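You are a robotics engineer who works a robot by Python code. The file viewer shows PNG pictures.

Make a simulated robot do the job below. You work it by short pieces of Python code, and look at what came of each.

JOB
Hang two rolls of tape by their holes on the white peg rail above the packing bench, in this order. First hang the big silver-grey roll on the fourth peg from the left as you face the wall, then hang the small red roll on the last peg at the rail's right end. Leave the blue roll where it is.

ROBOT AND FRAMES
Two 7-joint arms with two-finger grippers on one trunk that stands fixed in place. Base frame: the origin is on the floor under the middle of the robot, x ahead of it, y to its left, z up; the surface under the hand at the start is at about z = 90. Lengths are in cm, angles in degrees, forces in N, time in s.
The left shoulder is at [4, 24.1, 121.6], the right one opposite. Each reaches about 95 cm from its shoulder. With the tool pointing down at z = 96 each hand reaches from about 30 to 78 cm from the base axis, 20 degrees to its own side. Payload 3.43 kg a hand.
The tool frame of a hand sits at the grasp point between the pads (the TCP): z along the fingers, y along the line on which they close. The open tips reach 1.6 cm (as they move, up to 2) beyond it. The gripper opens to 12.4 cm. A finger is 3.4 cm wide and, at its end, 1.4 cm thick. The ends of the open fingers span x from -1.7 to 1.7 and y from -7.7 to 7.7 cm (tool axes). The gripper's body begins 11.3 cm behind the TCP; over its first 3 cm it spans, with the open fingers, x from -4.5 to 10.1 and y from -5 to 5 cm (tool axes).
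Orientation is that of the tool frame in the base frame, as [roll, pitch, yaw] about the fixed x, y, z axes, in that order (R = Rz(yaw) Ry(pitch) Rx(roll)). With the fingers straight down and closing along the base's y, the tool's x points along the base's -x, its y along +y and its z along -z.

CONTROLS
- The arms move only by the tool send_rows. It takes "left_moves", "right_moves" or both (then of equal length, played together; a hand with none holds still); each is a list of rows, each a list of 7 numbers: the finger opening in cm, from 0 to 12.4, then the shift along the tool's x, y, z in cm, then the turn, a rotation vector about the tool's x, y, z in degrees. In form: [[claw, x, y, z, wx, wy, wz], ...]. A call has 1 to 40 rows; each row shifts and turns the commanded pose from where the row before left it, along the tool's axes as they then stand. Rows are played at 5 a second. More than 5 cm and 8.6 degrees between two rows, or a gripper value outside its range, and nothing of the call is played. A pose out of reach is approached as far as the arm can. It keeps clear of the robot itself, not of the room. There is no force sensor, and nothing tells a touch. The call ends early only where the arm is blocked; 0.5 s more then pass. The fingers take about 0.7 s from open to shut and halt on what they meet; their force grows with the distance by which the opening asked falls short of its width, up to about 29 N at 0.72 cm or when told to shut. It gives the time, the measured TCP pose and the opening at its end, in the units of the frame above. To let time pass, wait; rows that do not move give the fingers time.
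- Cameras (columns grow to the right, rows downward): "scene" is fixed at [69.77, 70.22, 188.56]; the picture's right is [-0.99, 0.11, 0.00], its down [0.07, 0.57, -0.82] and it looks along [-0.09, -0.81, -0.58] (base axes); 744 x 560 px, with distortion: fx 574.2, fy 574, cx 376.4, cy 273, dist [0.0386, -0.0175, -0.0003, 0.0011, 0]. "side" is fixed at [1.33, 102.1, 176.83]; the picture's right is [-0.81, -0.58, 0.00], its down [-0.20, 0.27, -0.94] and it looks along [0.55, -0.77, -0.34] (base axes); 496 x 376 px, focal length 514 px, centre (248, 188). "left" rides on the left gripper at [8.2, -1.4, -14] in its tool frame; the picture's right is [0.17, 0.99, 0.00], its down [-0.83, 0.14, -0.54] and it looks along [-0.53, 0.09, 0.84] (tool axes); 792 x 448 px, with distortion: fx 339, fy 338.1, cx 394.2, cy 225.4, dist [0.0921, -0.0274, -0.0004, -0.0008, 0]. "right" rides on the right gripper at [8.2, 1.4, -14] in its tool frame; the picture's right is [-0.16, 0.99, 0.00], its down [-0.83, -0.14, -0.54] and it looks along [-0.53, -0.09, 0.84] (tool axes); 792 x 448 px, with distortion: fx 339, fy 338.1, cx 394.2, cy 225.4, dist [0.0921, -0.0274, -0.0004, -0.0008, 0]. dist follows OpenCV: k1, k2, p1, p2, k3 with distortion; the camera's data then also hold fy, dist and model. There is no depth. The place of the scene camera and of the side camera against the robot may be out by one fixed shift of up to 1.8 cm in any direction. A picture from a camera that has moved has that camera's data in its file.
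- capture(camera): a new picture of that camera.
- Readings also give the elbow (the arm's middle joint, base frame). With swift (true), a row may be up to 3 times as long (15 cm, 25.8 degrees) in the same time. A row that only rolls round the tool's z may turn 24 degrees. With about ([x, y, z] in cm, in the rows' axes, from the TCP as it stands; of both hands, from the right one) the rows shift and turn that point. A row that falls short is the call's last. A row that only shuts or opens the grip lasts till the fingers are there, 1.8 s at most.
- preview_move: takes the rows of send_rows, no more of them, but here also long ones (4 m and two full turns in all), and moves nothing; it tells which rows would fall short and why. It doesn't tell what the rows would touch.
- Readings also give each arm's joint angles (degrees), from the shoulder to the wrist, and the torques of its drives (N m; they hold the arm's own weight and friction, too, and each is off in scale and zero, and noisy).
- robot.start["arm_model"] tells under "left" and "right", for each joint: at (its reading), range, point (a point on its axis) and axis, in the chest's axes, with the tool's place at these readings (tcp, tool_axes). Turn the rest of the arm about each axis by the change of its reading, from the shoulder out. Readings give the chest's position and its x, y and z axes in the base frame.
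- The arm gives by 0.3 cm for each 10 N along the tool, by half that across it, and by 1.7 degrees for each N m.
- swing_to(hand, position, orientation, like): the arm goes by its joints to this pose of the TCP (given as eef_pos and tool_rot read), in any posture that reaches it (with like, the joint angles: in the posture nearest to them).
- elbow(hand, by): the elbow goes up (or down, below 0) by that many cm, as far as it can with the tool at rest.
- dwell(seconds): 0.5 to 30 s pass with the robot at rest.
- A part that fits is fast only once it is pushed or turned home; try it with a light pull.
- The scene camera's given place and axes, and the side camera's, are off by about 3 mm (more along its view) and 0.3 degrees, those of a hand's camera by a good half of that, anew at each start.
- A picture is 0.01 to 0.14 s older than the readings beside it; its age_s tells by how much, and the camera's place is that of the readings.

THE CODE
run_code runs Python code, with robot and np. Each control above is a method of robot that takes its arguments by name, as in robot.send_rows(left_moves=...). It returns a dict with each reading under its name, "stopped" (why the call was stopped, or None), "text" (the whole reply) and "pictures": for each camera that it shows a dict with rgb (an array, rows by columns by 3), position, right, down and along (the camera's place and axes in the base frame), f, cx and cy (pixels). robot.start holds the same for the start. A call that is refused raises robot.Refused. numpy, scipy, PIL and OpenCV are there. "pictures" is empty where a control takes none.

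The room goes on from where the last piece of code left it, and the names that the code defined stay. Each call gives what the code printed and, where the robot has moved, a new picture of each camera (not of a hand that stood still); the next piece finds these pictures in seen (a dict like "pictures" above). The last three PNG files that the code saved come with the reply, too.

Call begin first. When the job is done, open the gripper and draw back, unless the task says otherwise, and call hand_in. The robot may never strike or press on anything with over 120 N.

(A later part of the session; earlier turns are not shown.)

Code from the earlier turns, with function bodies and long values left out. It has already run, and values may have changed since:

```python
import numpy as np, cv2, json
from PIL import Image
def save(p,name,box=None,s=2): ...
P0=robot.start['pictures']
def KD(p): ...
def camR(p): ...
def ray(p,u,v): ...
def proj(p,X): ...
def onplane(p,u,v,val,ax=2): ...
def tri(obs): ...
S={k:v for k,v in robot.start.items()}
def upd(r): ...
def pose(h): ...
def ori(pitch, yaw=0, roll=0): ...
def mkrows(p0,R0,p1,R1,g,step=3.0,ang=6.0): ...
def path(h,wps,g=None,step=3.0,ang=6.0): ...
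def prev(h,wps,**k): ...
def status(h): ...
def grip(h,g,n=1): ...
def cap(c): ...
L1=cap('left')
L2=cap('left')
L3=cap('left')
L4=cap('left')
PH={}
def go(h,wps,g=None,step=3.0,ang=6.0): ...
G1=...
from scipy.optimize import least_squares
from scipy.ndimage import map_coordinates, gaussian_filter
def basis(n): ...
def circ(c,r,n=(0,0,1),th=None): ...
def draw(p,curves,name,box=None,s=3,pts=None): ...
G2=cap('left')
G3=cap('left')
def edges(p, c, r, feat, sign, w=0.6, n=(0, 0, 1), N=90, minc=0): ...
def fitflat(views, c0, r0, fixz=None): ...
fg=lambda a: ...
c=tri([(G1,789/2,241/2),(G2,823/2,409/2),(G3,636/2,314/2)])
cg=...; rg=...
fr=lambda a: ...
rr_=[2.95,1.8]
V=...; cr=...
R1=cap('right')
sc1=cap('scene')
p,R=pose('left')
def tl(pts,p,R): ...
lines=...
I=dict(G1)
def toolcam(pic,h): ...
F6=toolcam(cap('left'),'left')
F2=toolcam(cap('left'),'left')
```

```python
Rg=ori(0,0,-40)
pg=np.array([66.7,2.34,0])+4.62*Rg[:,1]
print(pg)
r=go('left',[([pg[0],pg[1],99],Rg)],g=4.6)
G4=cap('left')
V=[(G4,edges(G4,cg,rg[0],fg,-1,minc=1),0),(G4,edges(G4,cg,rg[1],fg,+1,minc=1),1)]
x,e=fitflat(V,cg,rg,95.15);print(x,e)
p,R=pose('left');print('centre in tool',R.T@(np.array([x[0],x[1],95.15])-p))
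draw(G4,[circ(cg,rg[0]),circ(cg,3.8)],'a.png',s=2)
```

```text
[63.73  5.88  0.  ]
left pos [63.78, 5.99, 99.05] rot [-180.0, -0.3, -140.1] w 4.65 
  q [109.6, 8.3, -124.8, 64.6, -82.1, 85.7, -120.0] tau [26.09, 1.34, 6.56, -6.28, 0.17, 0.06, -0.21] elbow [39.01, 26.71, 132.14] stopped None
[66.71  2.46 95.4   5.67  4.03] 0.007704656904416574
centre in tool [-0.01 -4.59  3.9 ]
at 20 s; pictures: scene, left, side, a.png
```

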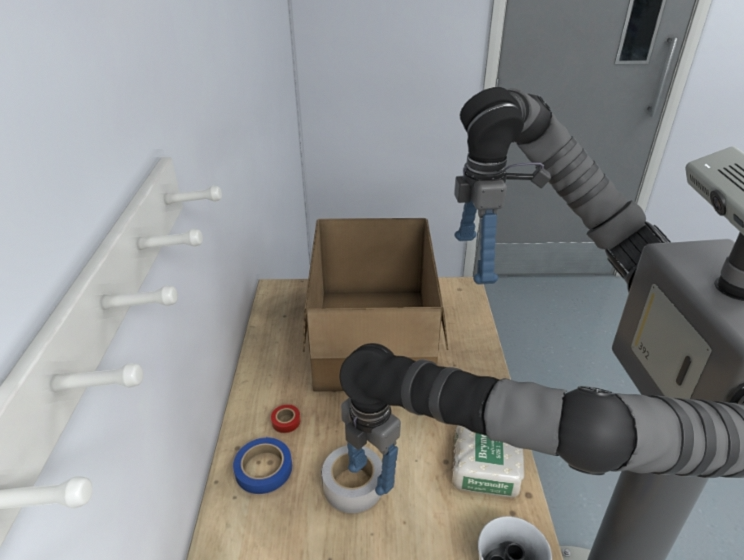

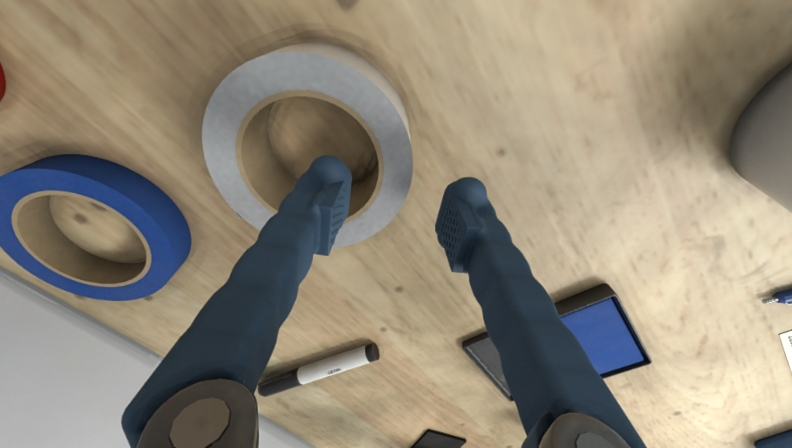

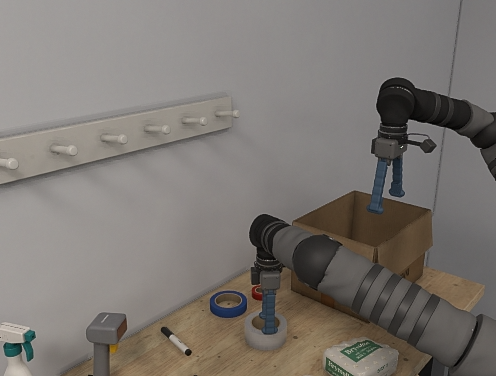

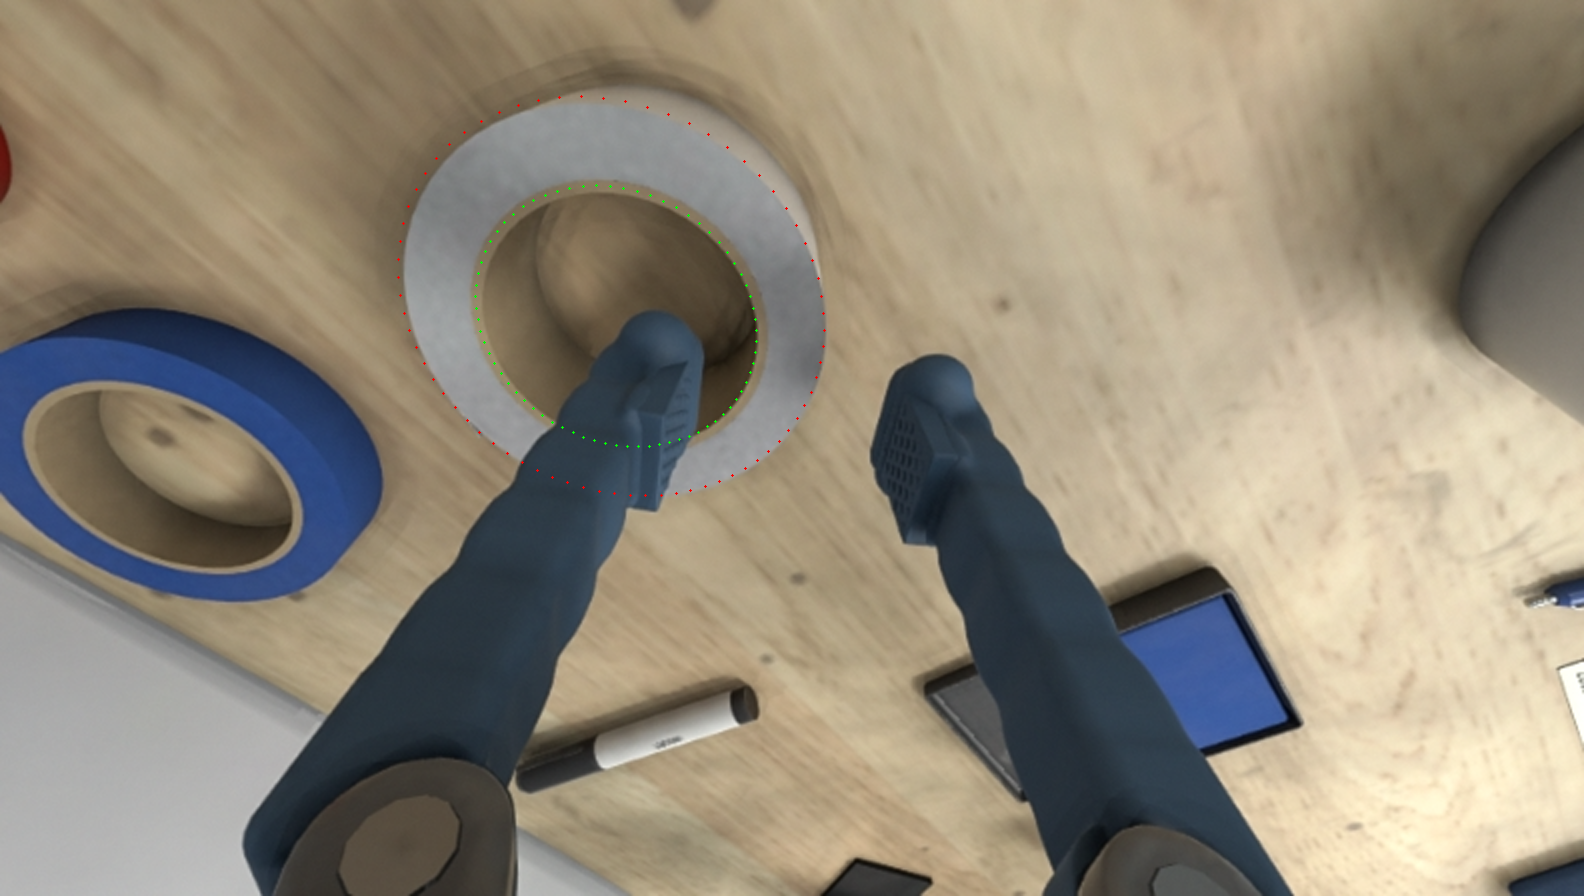

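```python
r=go('left',[([63.76,5.98,93.2],Rg)],step=1.5)
save(cap('left'),'a.png')
grip('left',3.0,1)
grip('left',0,2)
G5=cap('left');save(G5,'b.png')
```

```text
left pos [63.54, 5.83, 93.28] rot [179.9, 0.3, -140.0] w 4.65 
  q [104.4, 7.9, -125.5, 64.8, -84.1, 80.3, -116.2] tau [26.19, 0.27, 6.6, -6.37, 0.19, 0.23, -0.17] elbow [39.98, 26.49, 129.23] stopped None
left pos [63.54, 5.82, 93.28] rot [179.9, 0.3, -140.0] w 3.05 
  q [104.4, 7.9, -125.4, 64.8, -84.0, 80.3, -116.3] tau [26.53, 0.35, 6.33, -6.19, 0.08, 0.16, -0.14] elbow [39.98, 26.49, 129.23] stopped None
left pos [63.52, 5.82, 93.27] rot [179.8, 0.2, -140.0] w 1.94 
  q [104.4, 7.8, -125.5, 64.7, -84.0, 80.5, -116.4] tau [27.84, 0.87, 6.62, -6.4, 0.11, 0.02, -0.11] elbow [39.98, 26.49, 129.23] stopped None
at 24 s; pictures: scene, left, side, a.png, b.png
```

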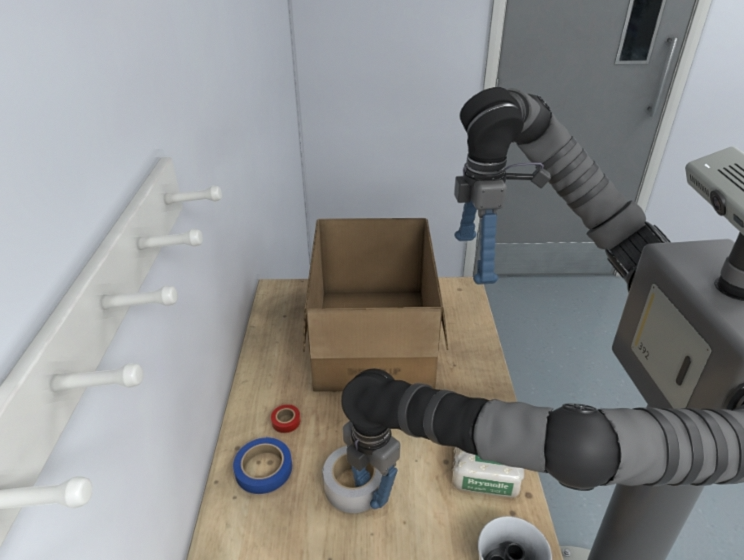

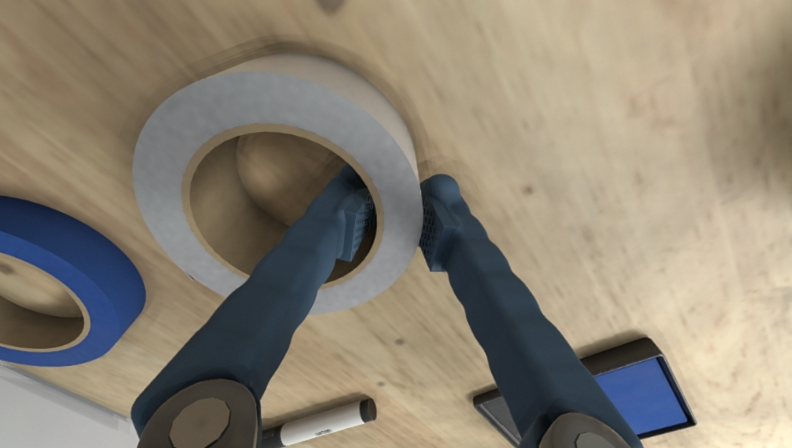

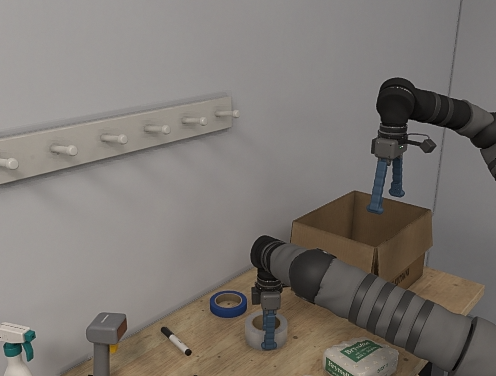

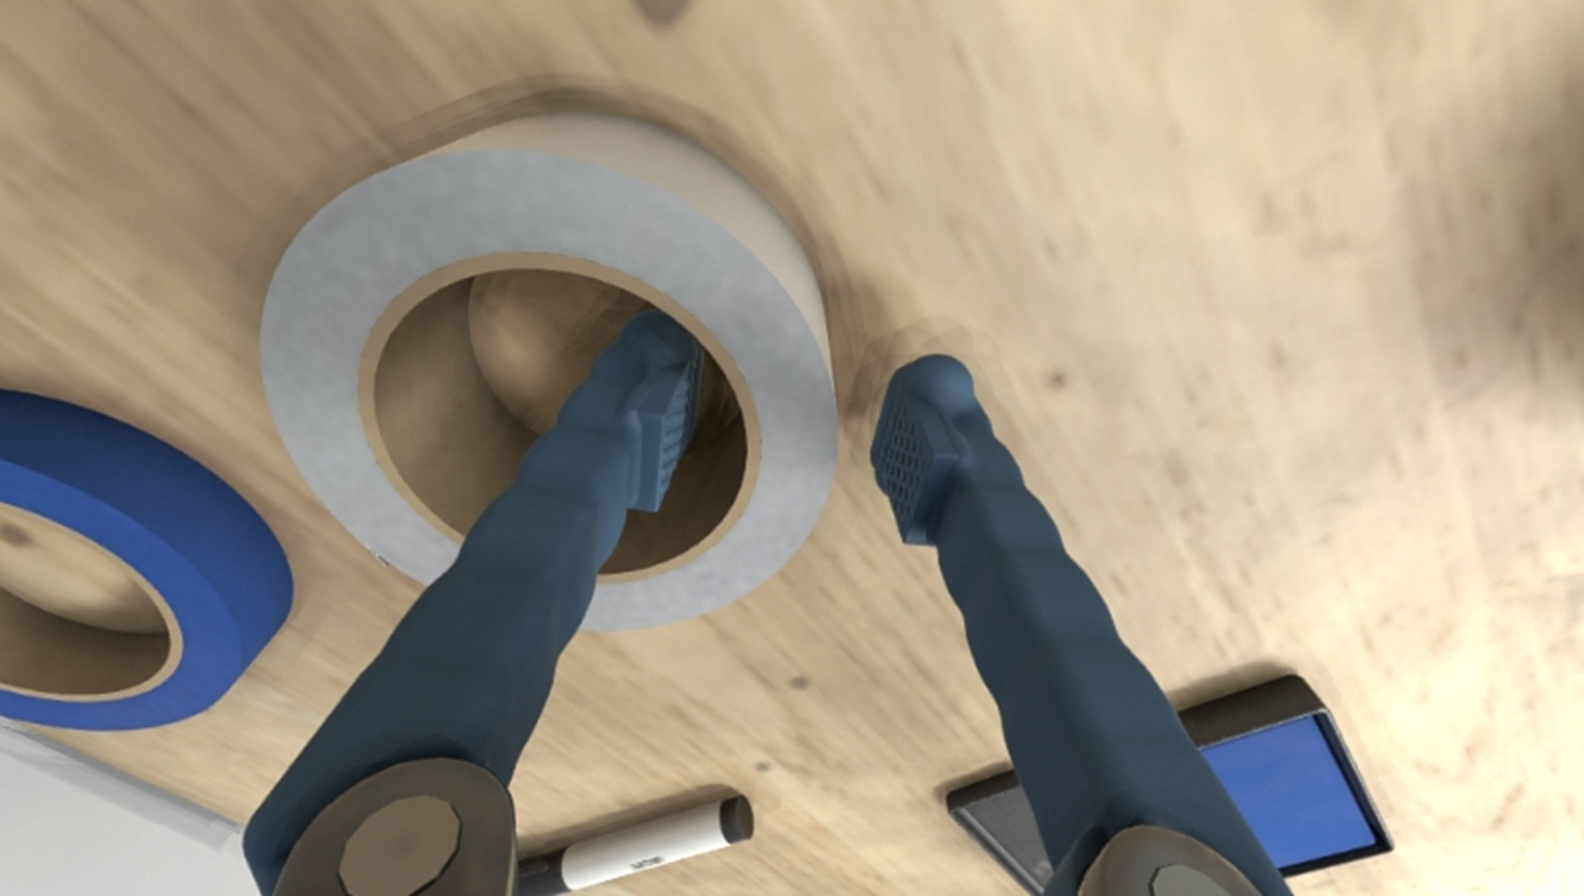

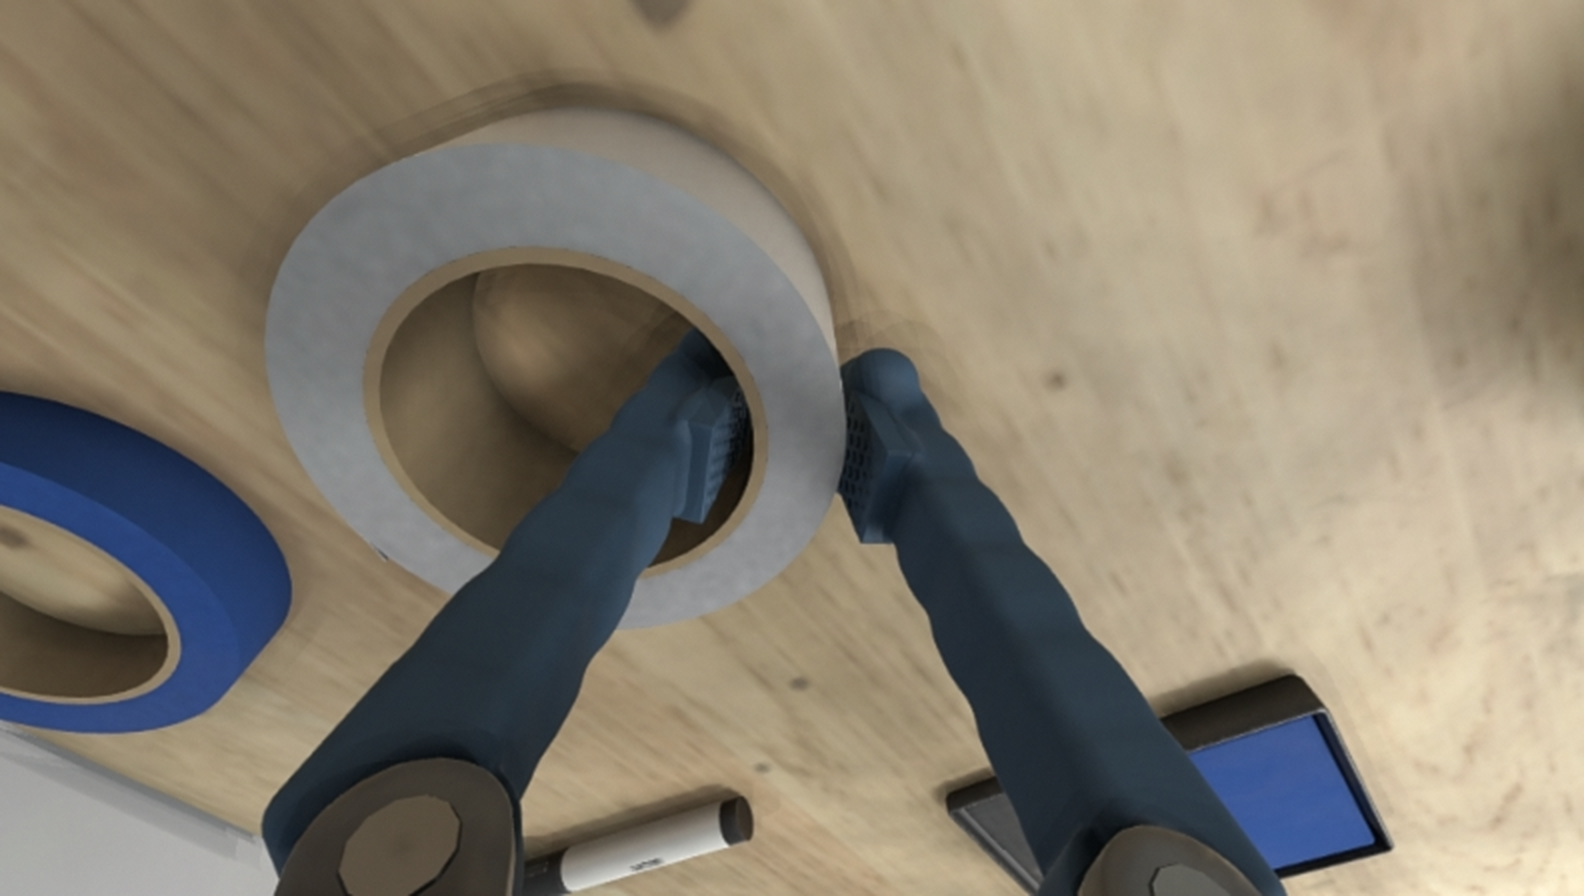

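```python
def fitring(I,c0,n0,radii,feats,iters=3,w=0.6,minc=1,freeR=False):
    c=np.array(c0,float);n=np.array(n0,float);n/=np.linalg.norm(n);radii=list(radii)
    for it in range(iters):
        rays=[];allp=[]
        for r,(ft,sg) in zip(radii,feats):
            pts=edges(I,c,r,ft,sg,w=w,n=n,minc=minc);allp+=list(pts)
            rays.append(np.array([ray(I,u,v)[1] for u,v in pts]))
        a,b,nn=basis(n);o=np.array(I['position'])
        def f(x):
            m=nn+a*x[3]+b*x[4];m/=np.linalg.norm(m);res=[]
            for d,r in zip(rays,radii):
                X=o+d*(((x[:3]-o)@m)/(d@m))[:,None];res.append(np.linalg.norm(X-x[:3],axis=1)-r)
            return np.concatenate(res)
        s=least_squares(f,list(c)+[0,0],loss='cauchy',f_scale=0.03)
        c=s.x[:3];n=nn+a*s.x[3]+b*s.x[4];n/=np.linalg.norm(n)
    return c,n,np.median(np.abs(s.fun)),np.array(allp)
T5=toolcam(G5,'left')
cT,nT,e,pts=fitring(T5,[0,-4.55,-1.85],[0,0,1],[5.69,4.04],[(fg,-1),(fg,1)]);print('on table',cT,nT,e)
r=go('left',[([63.6,5.85,99],None)],step=1.0)
T6=toolcam(cap('left'),'left')
cT,nT,e,pts=fitring(T6,cT,nT,[5.69,4.04],[(fg,-1),(fg,1)],iters=5,w=1.0);print('lifted',cT,nT,e)
draw(T6,[circ(cT,5.69,nT),circ(cT,3.7,nT),circ(cT+4.8*nT,5.69,nT)],'a.png',s=2)
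```

```text
on table [-0.21 -4.55 -1.77] [ 0.   -0.01  1.  ] 0.0006413741560908903
left pos [63.73, 5.97, 99.07] rot [179.7, 0.4, -140.0] w 1.94 
  q [109.6, 8.3, -124.5, 64.9, -82.9, 86.0, -119.6] tau [28.34, 1.34, 6.96, -7.28, 0.16, 0.14, -0.18] elbow [39.01, 26.96, 131.96] stopped None
lifted [ 0.05 -4.47 -1.78] [ 0.01 -0.01  1.  ] 0.0007821567685279973
at 25 s; pictures: scene, left, side, a.png
```

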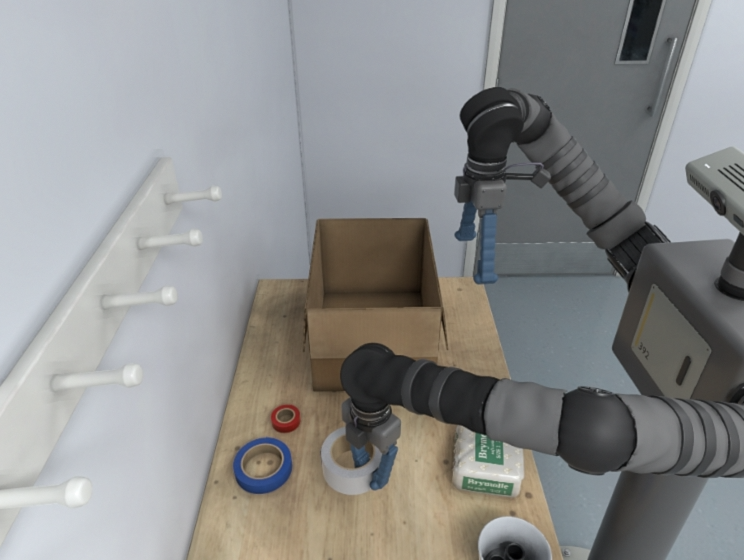

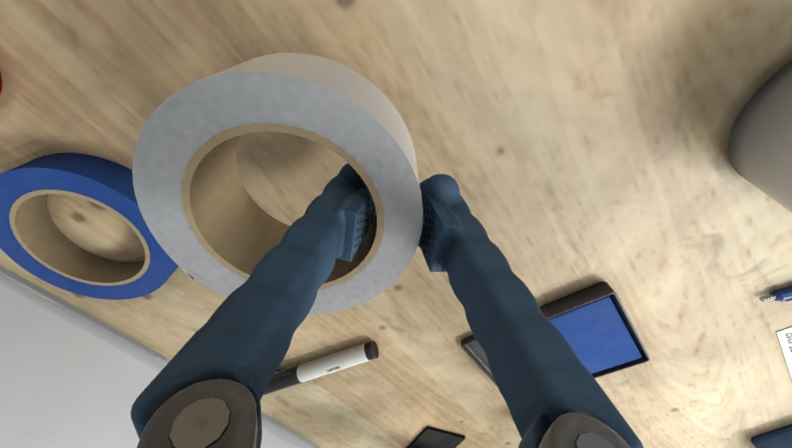

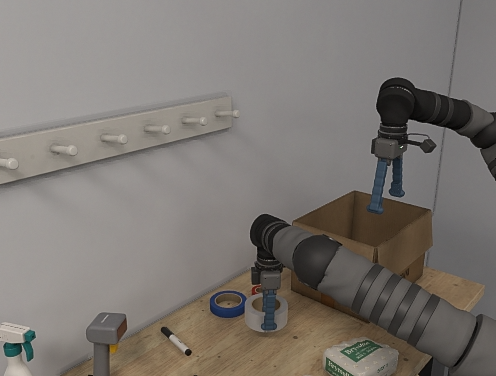

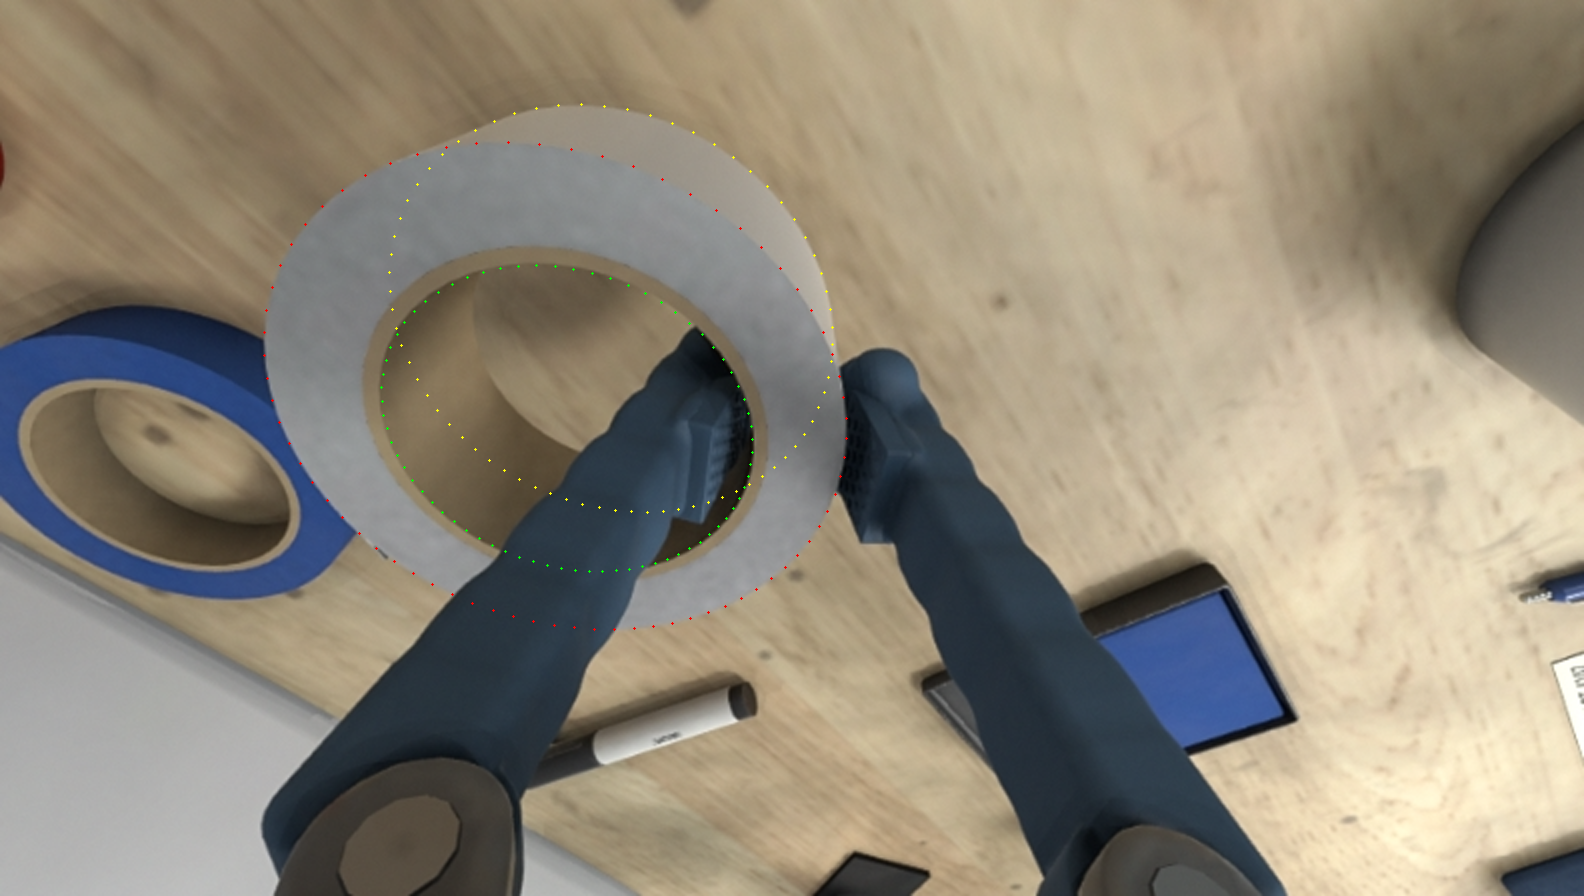

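```python
def nomcam(pic,h):
    s=1 if h=='left' else -1
    I=dict(pic);I['position']=np.array([8.15,-1.4*s,-14.03])
    I['right']=np.array([0.166*s,0.9861,0]);I['down']=np.array([-0.8305,0.14*s,-0.5391]);I['along']=np.array([-0.5316,0.0895*s,0.8423]);return I
YW=-5.65
Rp=ori(82.7,YW);ax=Rp[:,2];lat=Rp[:,1];upv=-Rp[:,0]
root4=PH[4]+7.3*ax;print(root4,ax,lat,upv)
cT,nT,e,pts=fitring(nomcam(T6,'left'),cT,nT,[5.69,4.04],[(fg,-1),(fg,1)]);print(cT,nT,e)
Rh=ori(82.7,YW,-15)
def tcp_for(root,R,cfar,s,du,dl):
    # far-face centre at s from the root, the peg axis du above and dl left of the hole's centre
    return root-ax*s-upv*du-lat*dl-R@cfar
cfar=cT+4.8*nT
pre=tcp_for(root4,Rh,cfar,12,1.4,-0.6);ins=tcp_for(root4,Rh,cfar,1.0,1.4,-0.6);fin=tcp_for(root4,Rh,cfar,1.0,2.8,0)
print(pre,ins,fin)
wps=[([64,8,112],ori(0,0,-40)),([68,16,132],ori(50,-3,-25)),(pre,Rh)]
rr=prev('left',wps+[(ins,Rh),(fin,Rh)])
if 'every row' in rr['text']:
    r=go('left',wps,step=2.5,ang=5)
    H1=cap('left');T7=nomcam(H1,'left')
    cT,nT,e,pts=fitring(T7,cT,nT,[5.69,4.04],[(fg,-1),(fg,1)],iters=4,minc=.5);print(cT,nT,e)
    draw(T7,[circ(cT,5.69,nT),circ(cT,3.7,nT),circ(cT+4.8*nT,3.7,nT)],'a.png',s=2)
```

```text
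[ 94.82  14.58 146.97] [ 0.99 -0.1  -0.13] [0.1 1.  0. ] [ 0.13 -0.01  0.99]
[-0.05 -4.55 -1.82] [ 0.01 -0.    1.  ] 0.0005629690378112784
[ 80.2   21.07 146.29] [ 91.05  19.99 144.89] [ 90.82  19.41 143.5 ]
every row is in reach
left pos [80.22, 21.28, 146.11] rot [-115.6, 72.8, -120.5] w 0.01 
  q [135.1, 32.0, -119.9, 76.3, -129.4, 38.9, -108.5] tau [22.38, -3.55, 7.55, -7.28, -0.59, -0.31, -0.09] elbow [28.27, 41.32, 143.59] stopped None
[-0.32 -5.05 -1.65] [ 0.14 -0.05  0.99] 0.20951102139496802
at 31 s; pictures: scene, left, side, a.png
```

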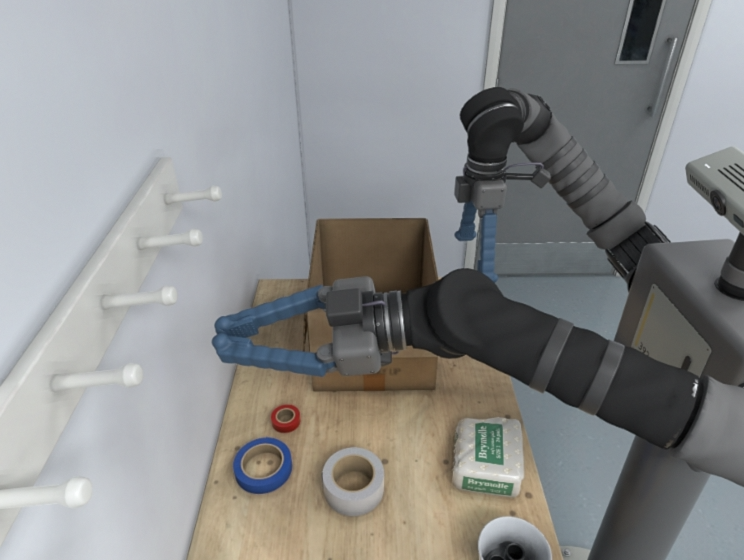

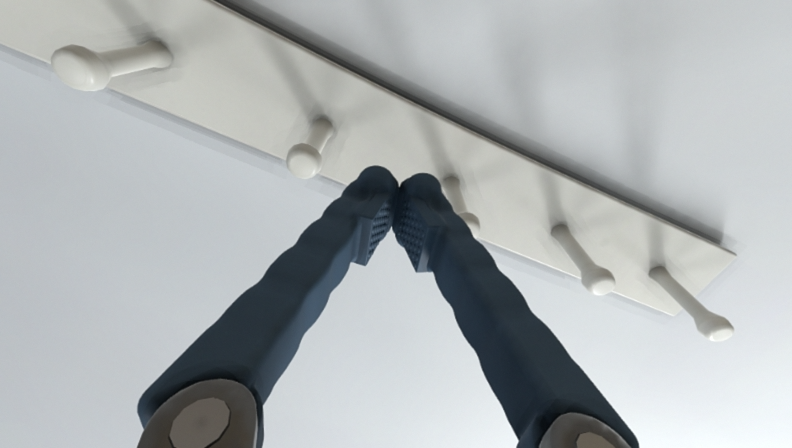

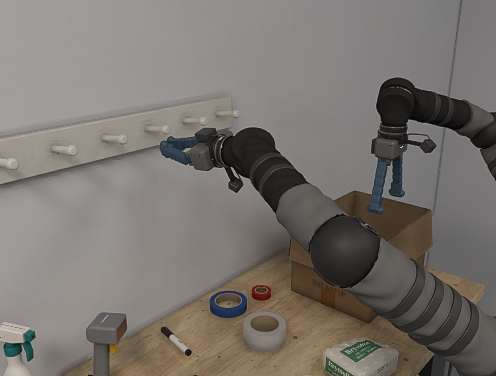

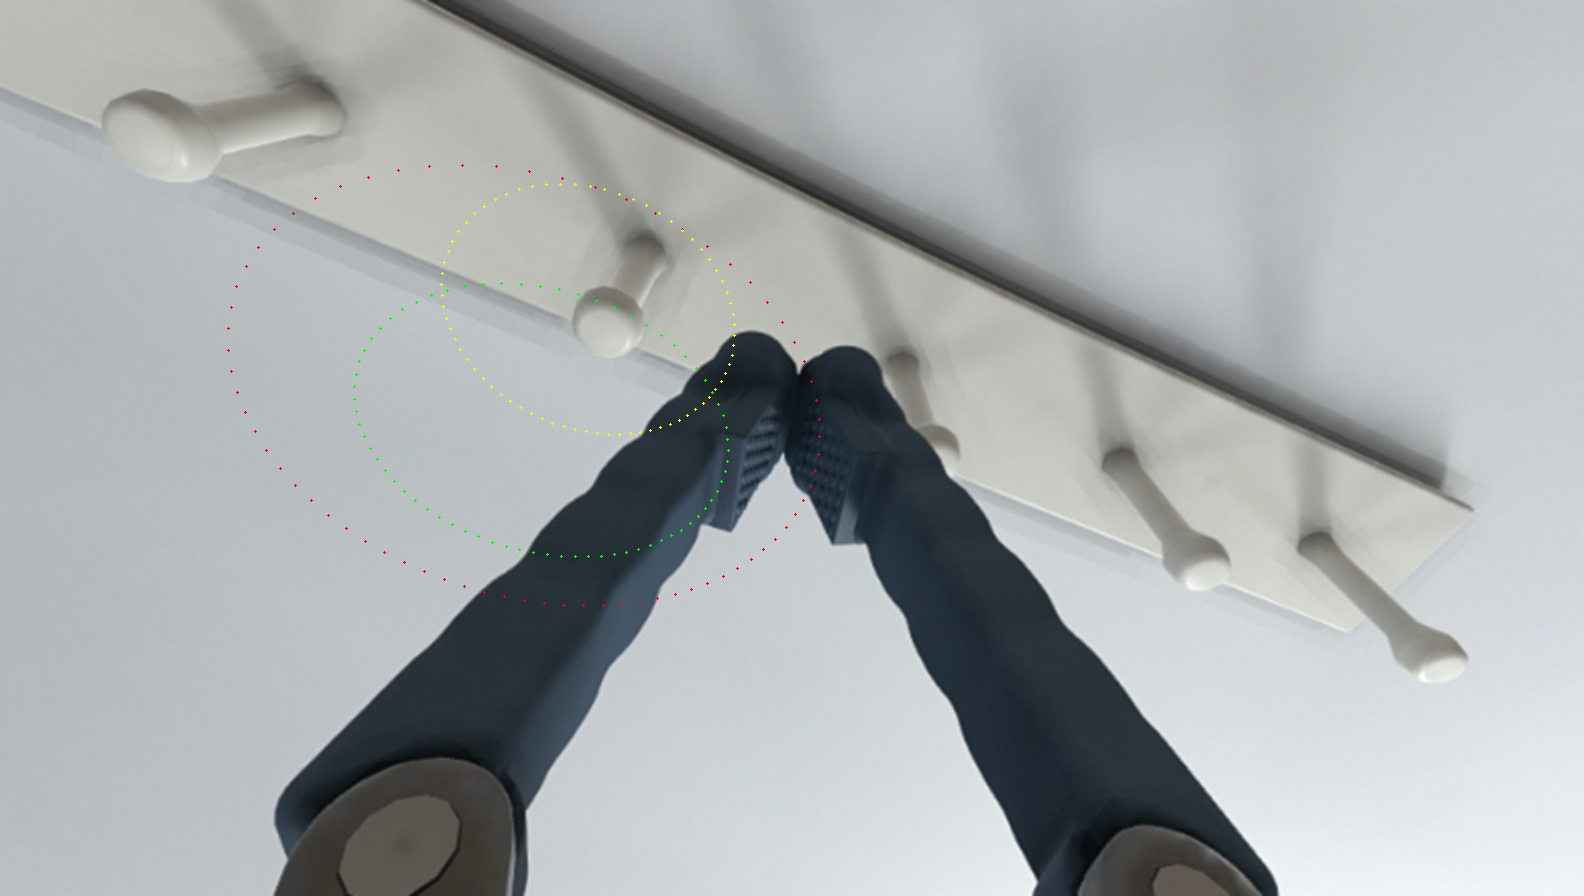

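```python
print(r['text'])
rows=None
s2=cap('scene')
a=P0['scene']['rgb'][380:560,200:560];b=s2['rgb'][380:560,200:560]
Image.fromarray(np.vstack([a,b])).resize((360*4,360*4),Image.LANCZOS).save('a.png')
for pic in (P0['scene'],s2):
    c0=onplane(pic,352.5,471,95.15)
    V=[(pic,edges(pic,c0,4.04,fg,+1,w=1.2),0)]
    print(fitflat(V,c0,[4.04],95.15))
```

```text
clock: 30.9
left_eef_pos: [80.22, 21.28, 146.11]
left_tool_rot: [-115.6, 72.8, -120.5]
left_width: 0.01
left_joint angles: [135.1, 32.0, -119.9, 76.3, -129.4, 38.9, -108.5]
left_joint torques: [22.38, -3.55, 7.55, -7.28, -0.59, -0.31, -0.09]
left_elbow: [28.27, 41.32, 143.59]
right_eef_pos: [42.49, -14.3, 131.0]
right_tool_rot: [180.0, 0.0, 179.9]
right_width: 12.37
right_joint angles: [137.2, 33.2, -98.1, 94.2, -97.6, 132.5, -165.0]
right_joint torques: [17.17, -1.98, 7.77, -6.61, 0.01, 0.05, -0.13]
right_elbow: [25.97, -41.45, 145.02]
left joints allow a turn about the tool's z of: [80.0, -320.0]
chest position: [-0.03, -0.0, 121.56]
chest axes: [[1.0, 0.0, 0.0], [0.0, 1.0, 0.0001], [0.0, -0.0001, 1.0]]
(array([66.54,  2.77, 95.15,  4.11]), np.float64(0.01788568475383867))
(array([66.48,  3.37, 95.18,  4.11]), np.float64(0.017090629282518588))
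at 31 s; pictures: a.png
```

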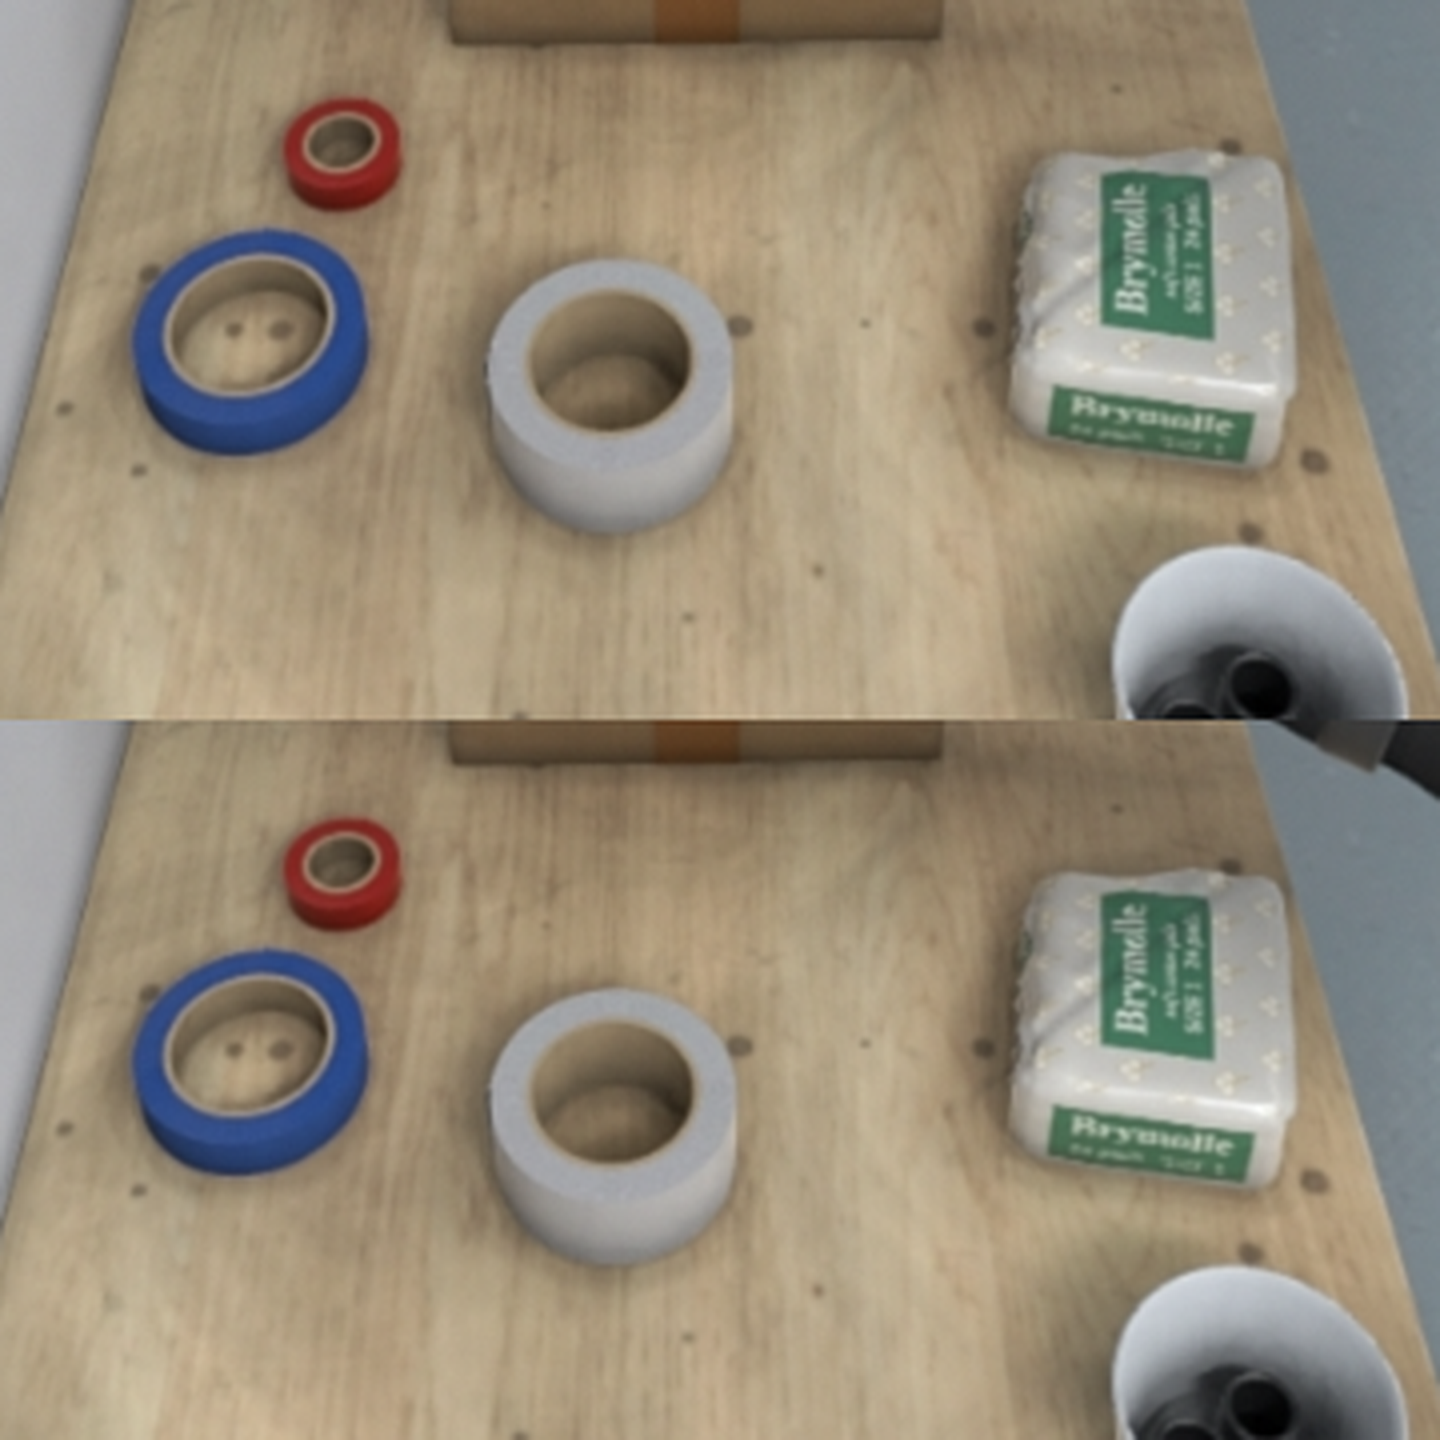

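```python
print(tri([(L2,780/2,259/2),(L3,1122/2,220/2),(L4,788/2,171/2),(H1,608/2,322/2)]))
print(tri([(L2,480/2,204/2),(L3,817/2,180/2),(L4,510/2,125/2),(H1,163/2,136/2)]))
print('root',tri([(L2,779/2,220/2),(L3,1072/2,219/2),(H1,645/2,257/2)]))
print('corner',tri([(H1,1473/2,509/2),(L1,1043/2,326/2)]),tri([(H1,1350/2,631/2),(L1,1018/2,418/2),(L2,1508/2,409/2)]))
cg2=np.array([66.65,3.0,95.15]);pg=cg2+4.55*Rg[:,1]
wps=[([68,16,132],ori(50,-3,-25)),([64,8,112],Rg),([pg[0],pg[1],99],Rg)]
r=go('left',wps,g=4.6)
G6=cap('left');T=nomcam(G6,'left');p,R=pose('left')
c_,n_,e,pts=fitring(T,R.T@(cg2-p),[0,0,1],[5.69,4.04],[(fg,-1),(fg,1)],iters=4);print(c_,n_,e,p+R@c_)
```

```text
(array([ 87.6 ,  15.33, 147.91]), array([0.21, 0.07, 0.08, 0.11]))
(array([ 86.36,   2.84, 147.94]), array([0.22, 0.11, 0.09, 0.09]))
root (array([ 94.58,  14.53, 146.9 ]), array([0.24, 0.03, 0.21]))
corner (array([ 99.46,  58.17, 142.  ]), array([0.05, 0.05])) (array([ 99.37,  58.14, 150.75]), array([0.09, 0.06, 0.14]))
left pos [63.72, 6.68, 98.99] rot [179.8, 0.3, -139.6] w 4.6 
  q [109.8, 8.9, -125.1, 65.1, -82.4, 85.5, -119.6] tau [26.31, 0.58, 6.59, -6.85, 0.1, 0.04, -0.1] elbow [38.88, 27.16, 132.21] stopped None
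[ 0.19 -4.69  3.82] [ 0.   -0.01  1.  ] 0.0005188335216450568 [66.63  3.01 95.16]
at 36 s; pictures: scene, left, side
```

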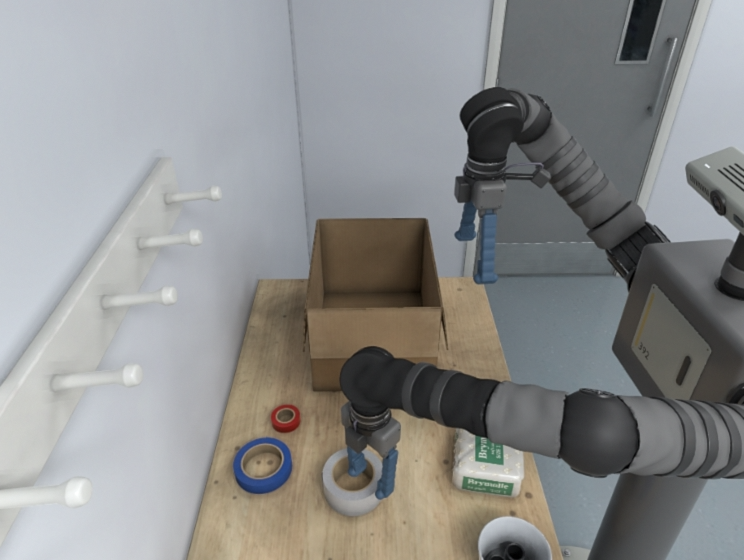

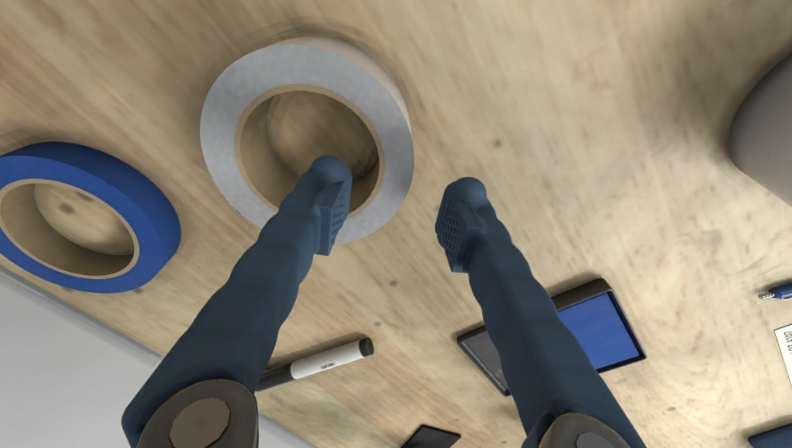

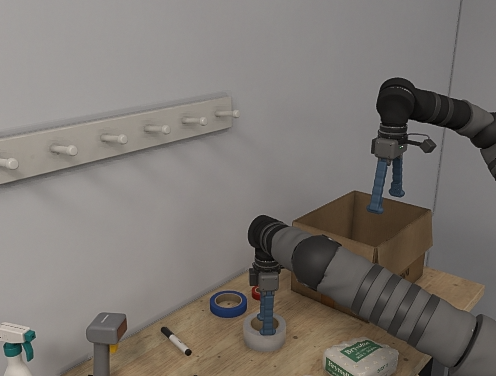

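```python
def inhand(h='left',name=None):
    global cT,nT
    pic=cap(h);T=nomcam(pic,h)
    cT,nT,e,pts=fitring(T,cT,nT,[5.69,4.04],[(fg,-1),(fg,1)],iters=4,minc=.5);print('   in hand',cT,nT,round(e,4),'w',S[h+'_width'])
    if name: draw(T,[circ(cT,5.69,nT),circ(cT,3.7,nT),circ(cT+4.8*nT,3.7,nT)],name,s=2)
    return pic
r=go('left',[([63.72,6.52,92.8],Rg)],step=1.5)
grip('left',3.0,1);grip('left',0,3)
cT=np.array([0,-4.55,-2.3]);nT=np.array([0,0,1.]);inhand()
r=go('left',[([63.72,6.52,94.8],Rg)],step=0.7);inhand()
upd(robot.dwell(seconds=2));inhand()
r=upd(robot.send_rows(left_moves=[[0,0,0,-2.5,0,0,0],[0,0,0,0,0,0,0],[0,0,0,2.5,0,0,0],[0,0,0,0,0,0,0]]*2));status('left');inhand(name='a.png')
```

```text
left pos [63.92, 6.49, 92.69] rot [-179.9, -0.1, -140.2] w 4.6 
  q [103.6, 8.5, -125.5, 64.1, -83.9, 80.0, -117.4] tau [26.91, 1.13, 6.3, -6.09, 0.02, 0.06, -0.12] elbow [40.04, 27.06, 128.42] stopped None
left pos [63.93, 6.49, 92.69] rot [-179.9, -0.1, -140.2] w 2.99 
  q [103.6, 8.5, -125.5, 64.1, -83.9, 80.0, -117.4] tau [26.49, 0.54, 6.36, -6.29, 0.07, 0.16, -0.15] elbow [40.04, 27.06, 128.42] stopped None
left pos [63.92, 6.48, 92.66] rot [-179.9, -0.1, -140.2] w 1.87 
  q [103.6, 8.5, -125.4, 64.1, -83.9, 79.9, -117.4] tau [27.17, 1.12, 6.32, -6.65, -0.03, 0.15, -0.14] elbow [40.04, 27.06, 128.42] stopped None
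   in hand [-0.03 -4.55 -2.38] [-0. -0.  1.] 0.0004 w 1.87
left pos [63.68, 6.53, 94.77] rot [-179.9, -0.2, -140.2] w 1.87 
  q [105.8, 8.9, -125.1, 65.2, -83.6, 81.9, -117.8] tau [27.88, 0.67, 7.11, -6.98, 0.17, 0.15, -0.2] elbow [39.56, 27.4, 129.51] stopped None
   in hand [-0.04 -4.55 -2.37] [-0. -0.  1.] 0.0008 w 1.87
   in hand [-0.04 -4.55 -2.37] [-0. -0.  1.] 0.0003 w 1.87
left pos [63.51, 6.4, 94.76] rot [-179.9, -0.1, -140.2] w 1.87 
  q [105.7, 9.1, -124.7, 65.6, -84.2, 82.0, -117.5] tau [27.65, 1.48, 7.16, -6.66, 0.14, 0.03, -0.18] elbow [39.22, 27.5, 129.83] stopped None
   in hand [-0.05 -4.55 -2.37] [-0. -0.  1.] 0.0001 w 1.87
at 45 s; pictures: scene, left, side, a.png
```

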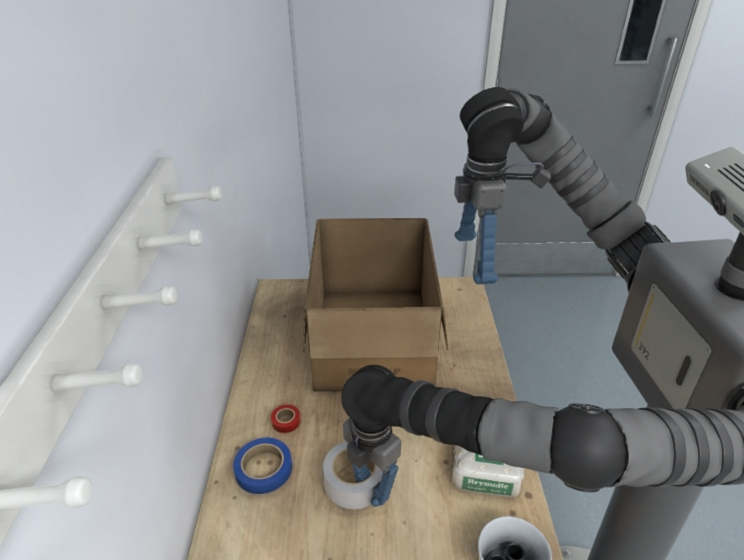

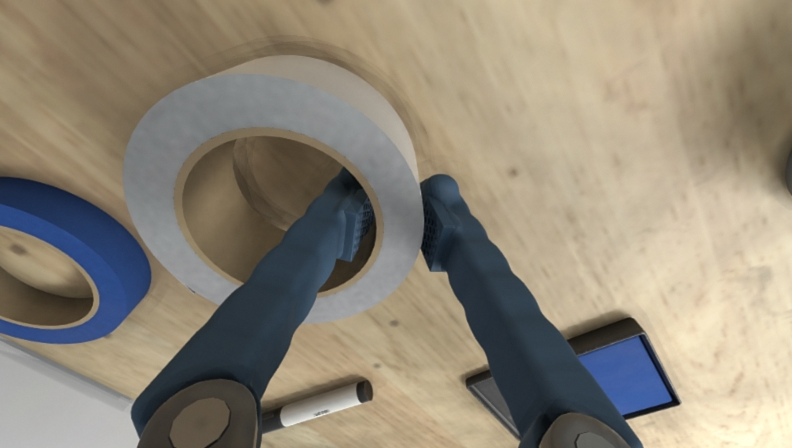

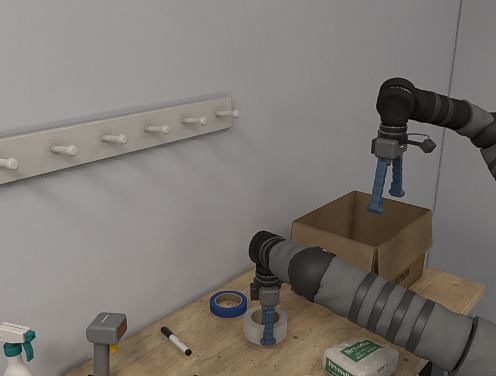

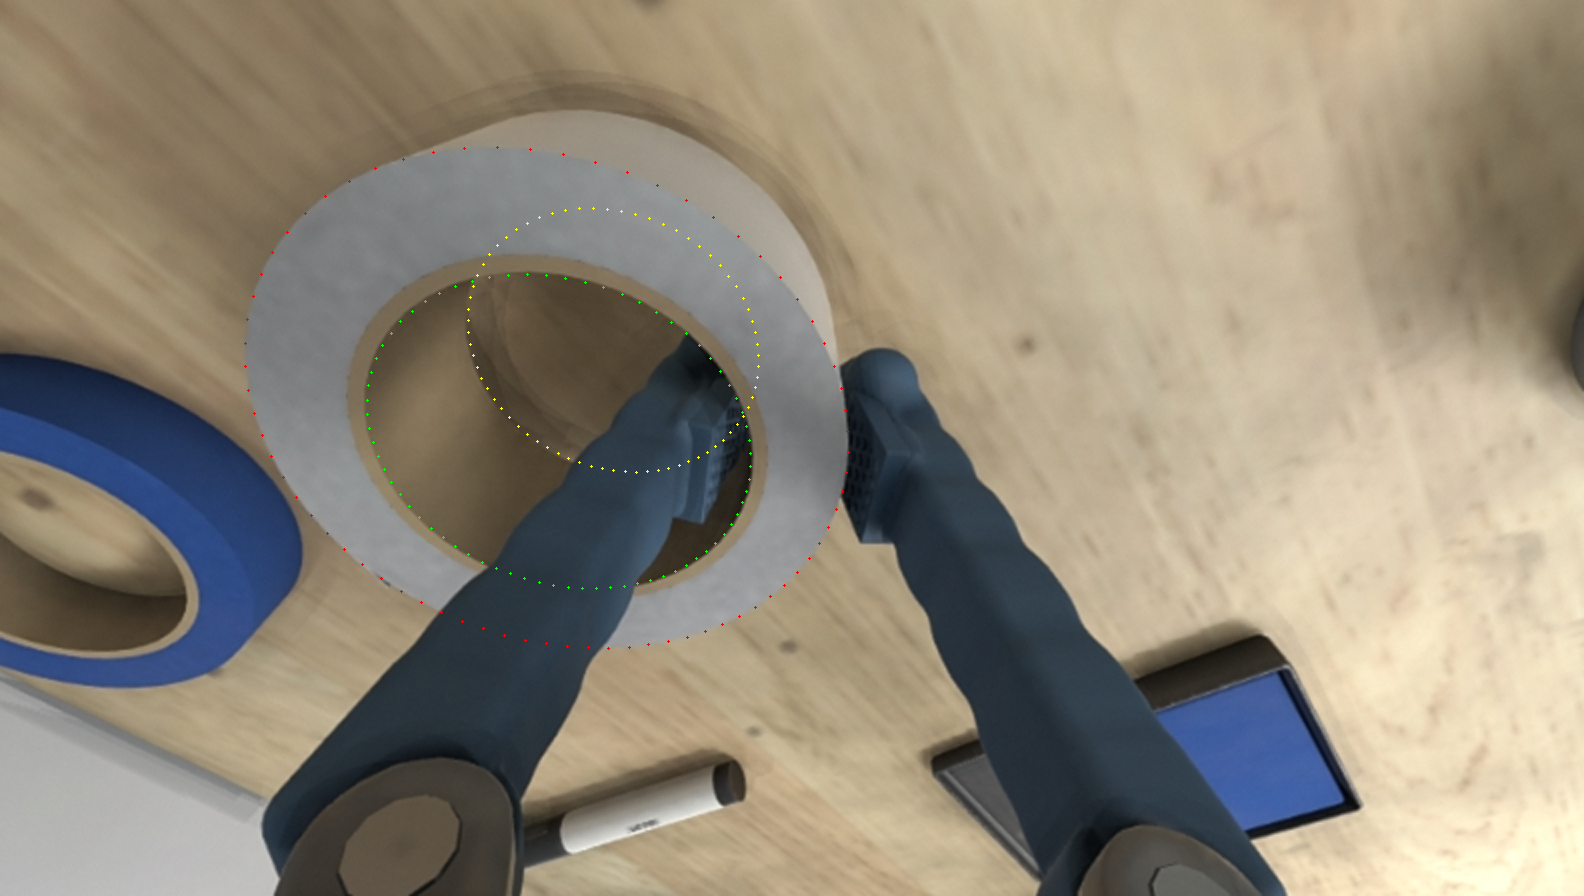

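```python
for wp in [([63.7,6.5,99],Rg),([63.7,6.5,103],Rg),([64,7,107],Rg),([65,9,114],ori(20,0,-36))]:
    r=go('left',[wp],step=1.0,ang=3)
    if S['left_width']<1.5: print('LOST');break
    inhand(name='a.png')
```

```text
left pos [63.74, 6.63, 99.08] rot [180.0, 0.1, -139.8] w 1.87 
  q [109.5, 9.2, -124.1, 65.1, -83.4, 86.2, -119.7] tau [28.37, 0.7, 6.96, -6.81, 0.05, 0.17, -0.17] elbow [39.15, 27.39, 132.25] stopped None
   in hand [-0.04 -4.55 -2.38] [-0. -0.  1.] 0.0003 w 1.87
left pos [63.59, 6.34, 103.06] rot [180.0, 0.1, -139.8] w 1.87 
  q [113.4, 8.6, -124.8, 64.3, -81.1, 89.5, -122.4] tau [27.78, 0.98, 6.8, -7.77, 0.14, 0.14, -0.2] elbow [38.1, 27.07, 134.58] stopped None
   in hand [-0.05 -4.56 -2.37] [-0. -0.  1.] 0.0004 w 1.87
left pos [64.15, 7.14, 106.88] rot [179.8, 0.2, -140.2] w 1.87 
  q [116.2, 8.4, -124.8, 61.4, -80.6, 94.5, -127.5] tau [27.91, 1.68, 6.34, -7.54, 0.02, 0.16, -0.18] elbow [37.46, 26.91, 136.21] stopped None
   in hand [-0.05 -4.56 -2.37] [-0.  0.  1.] 0.0004 w 1.87
left pos [65.2, 9.0, 114.16] rot [-167.8, 15.8, -142.1] w 1.87 
  q [127.1, 17.6, -122.7, 81.5, -90.2, 78.8, -111.6] tau [25.36, 1.36, 7.56, -8.12, -0.44, -0.44, -0.1] elbow [33.3, 32.65, 141.56] stopped None
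   in hand [-0.05 -4.56 -2.37] [-0.  0.  1.] 0.0004 w 1.87
at 51 s; pictures: scene, left, side, a.png
```

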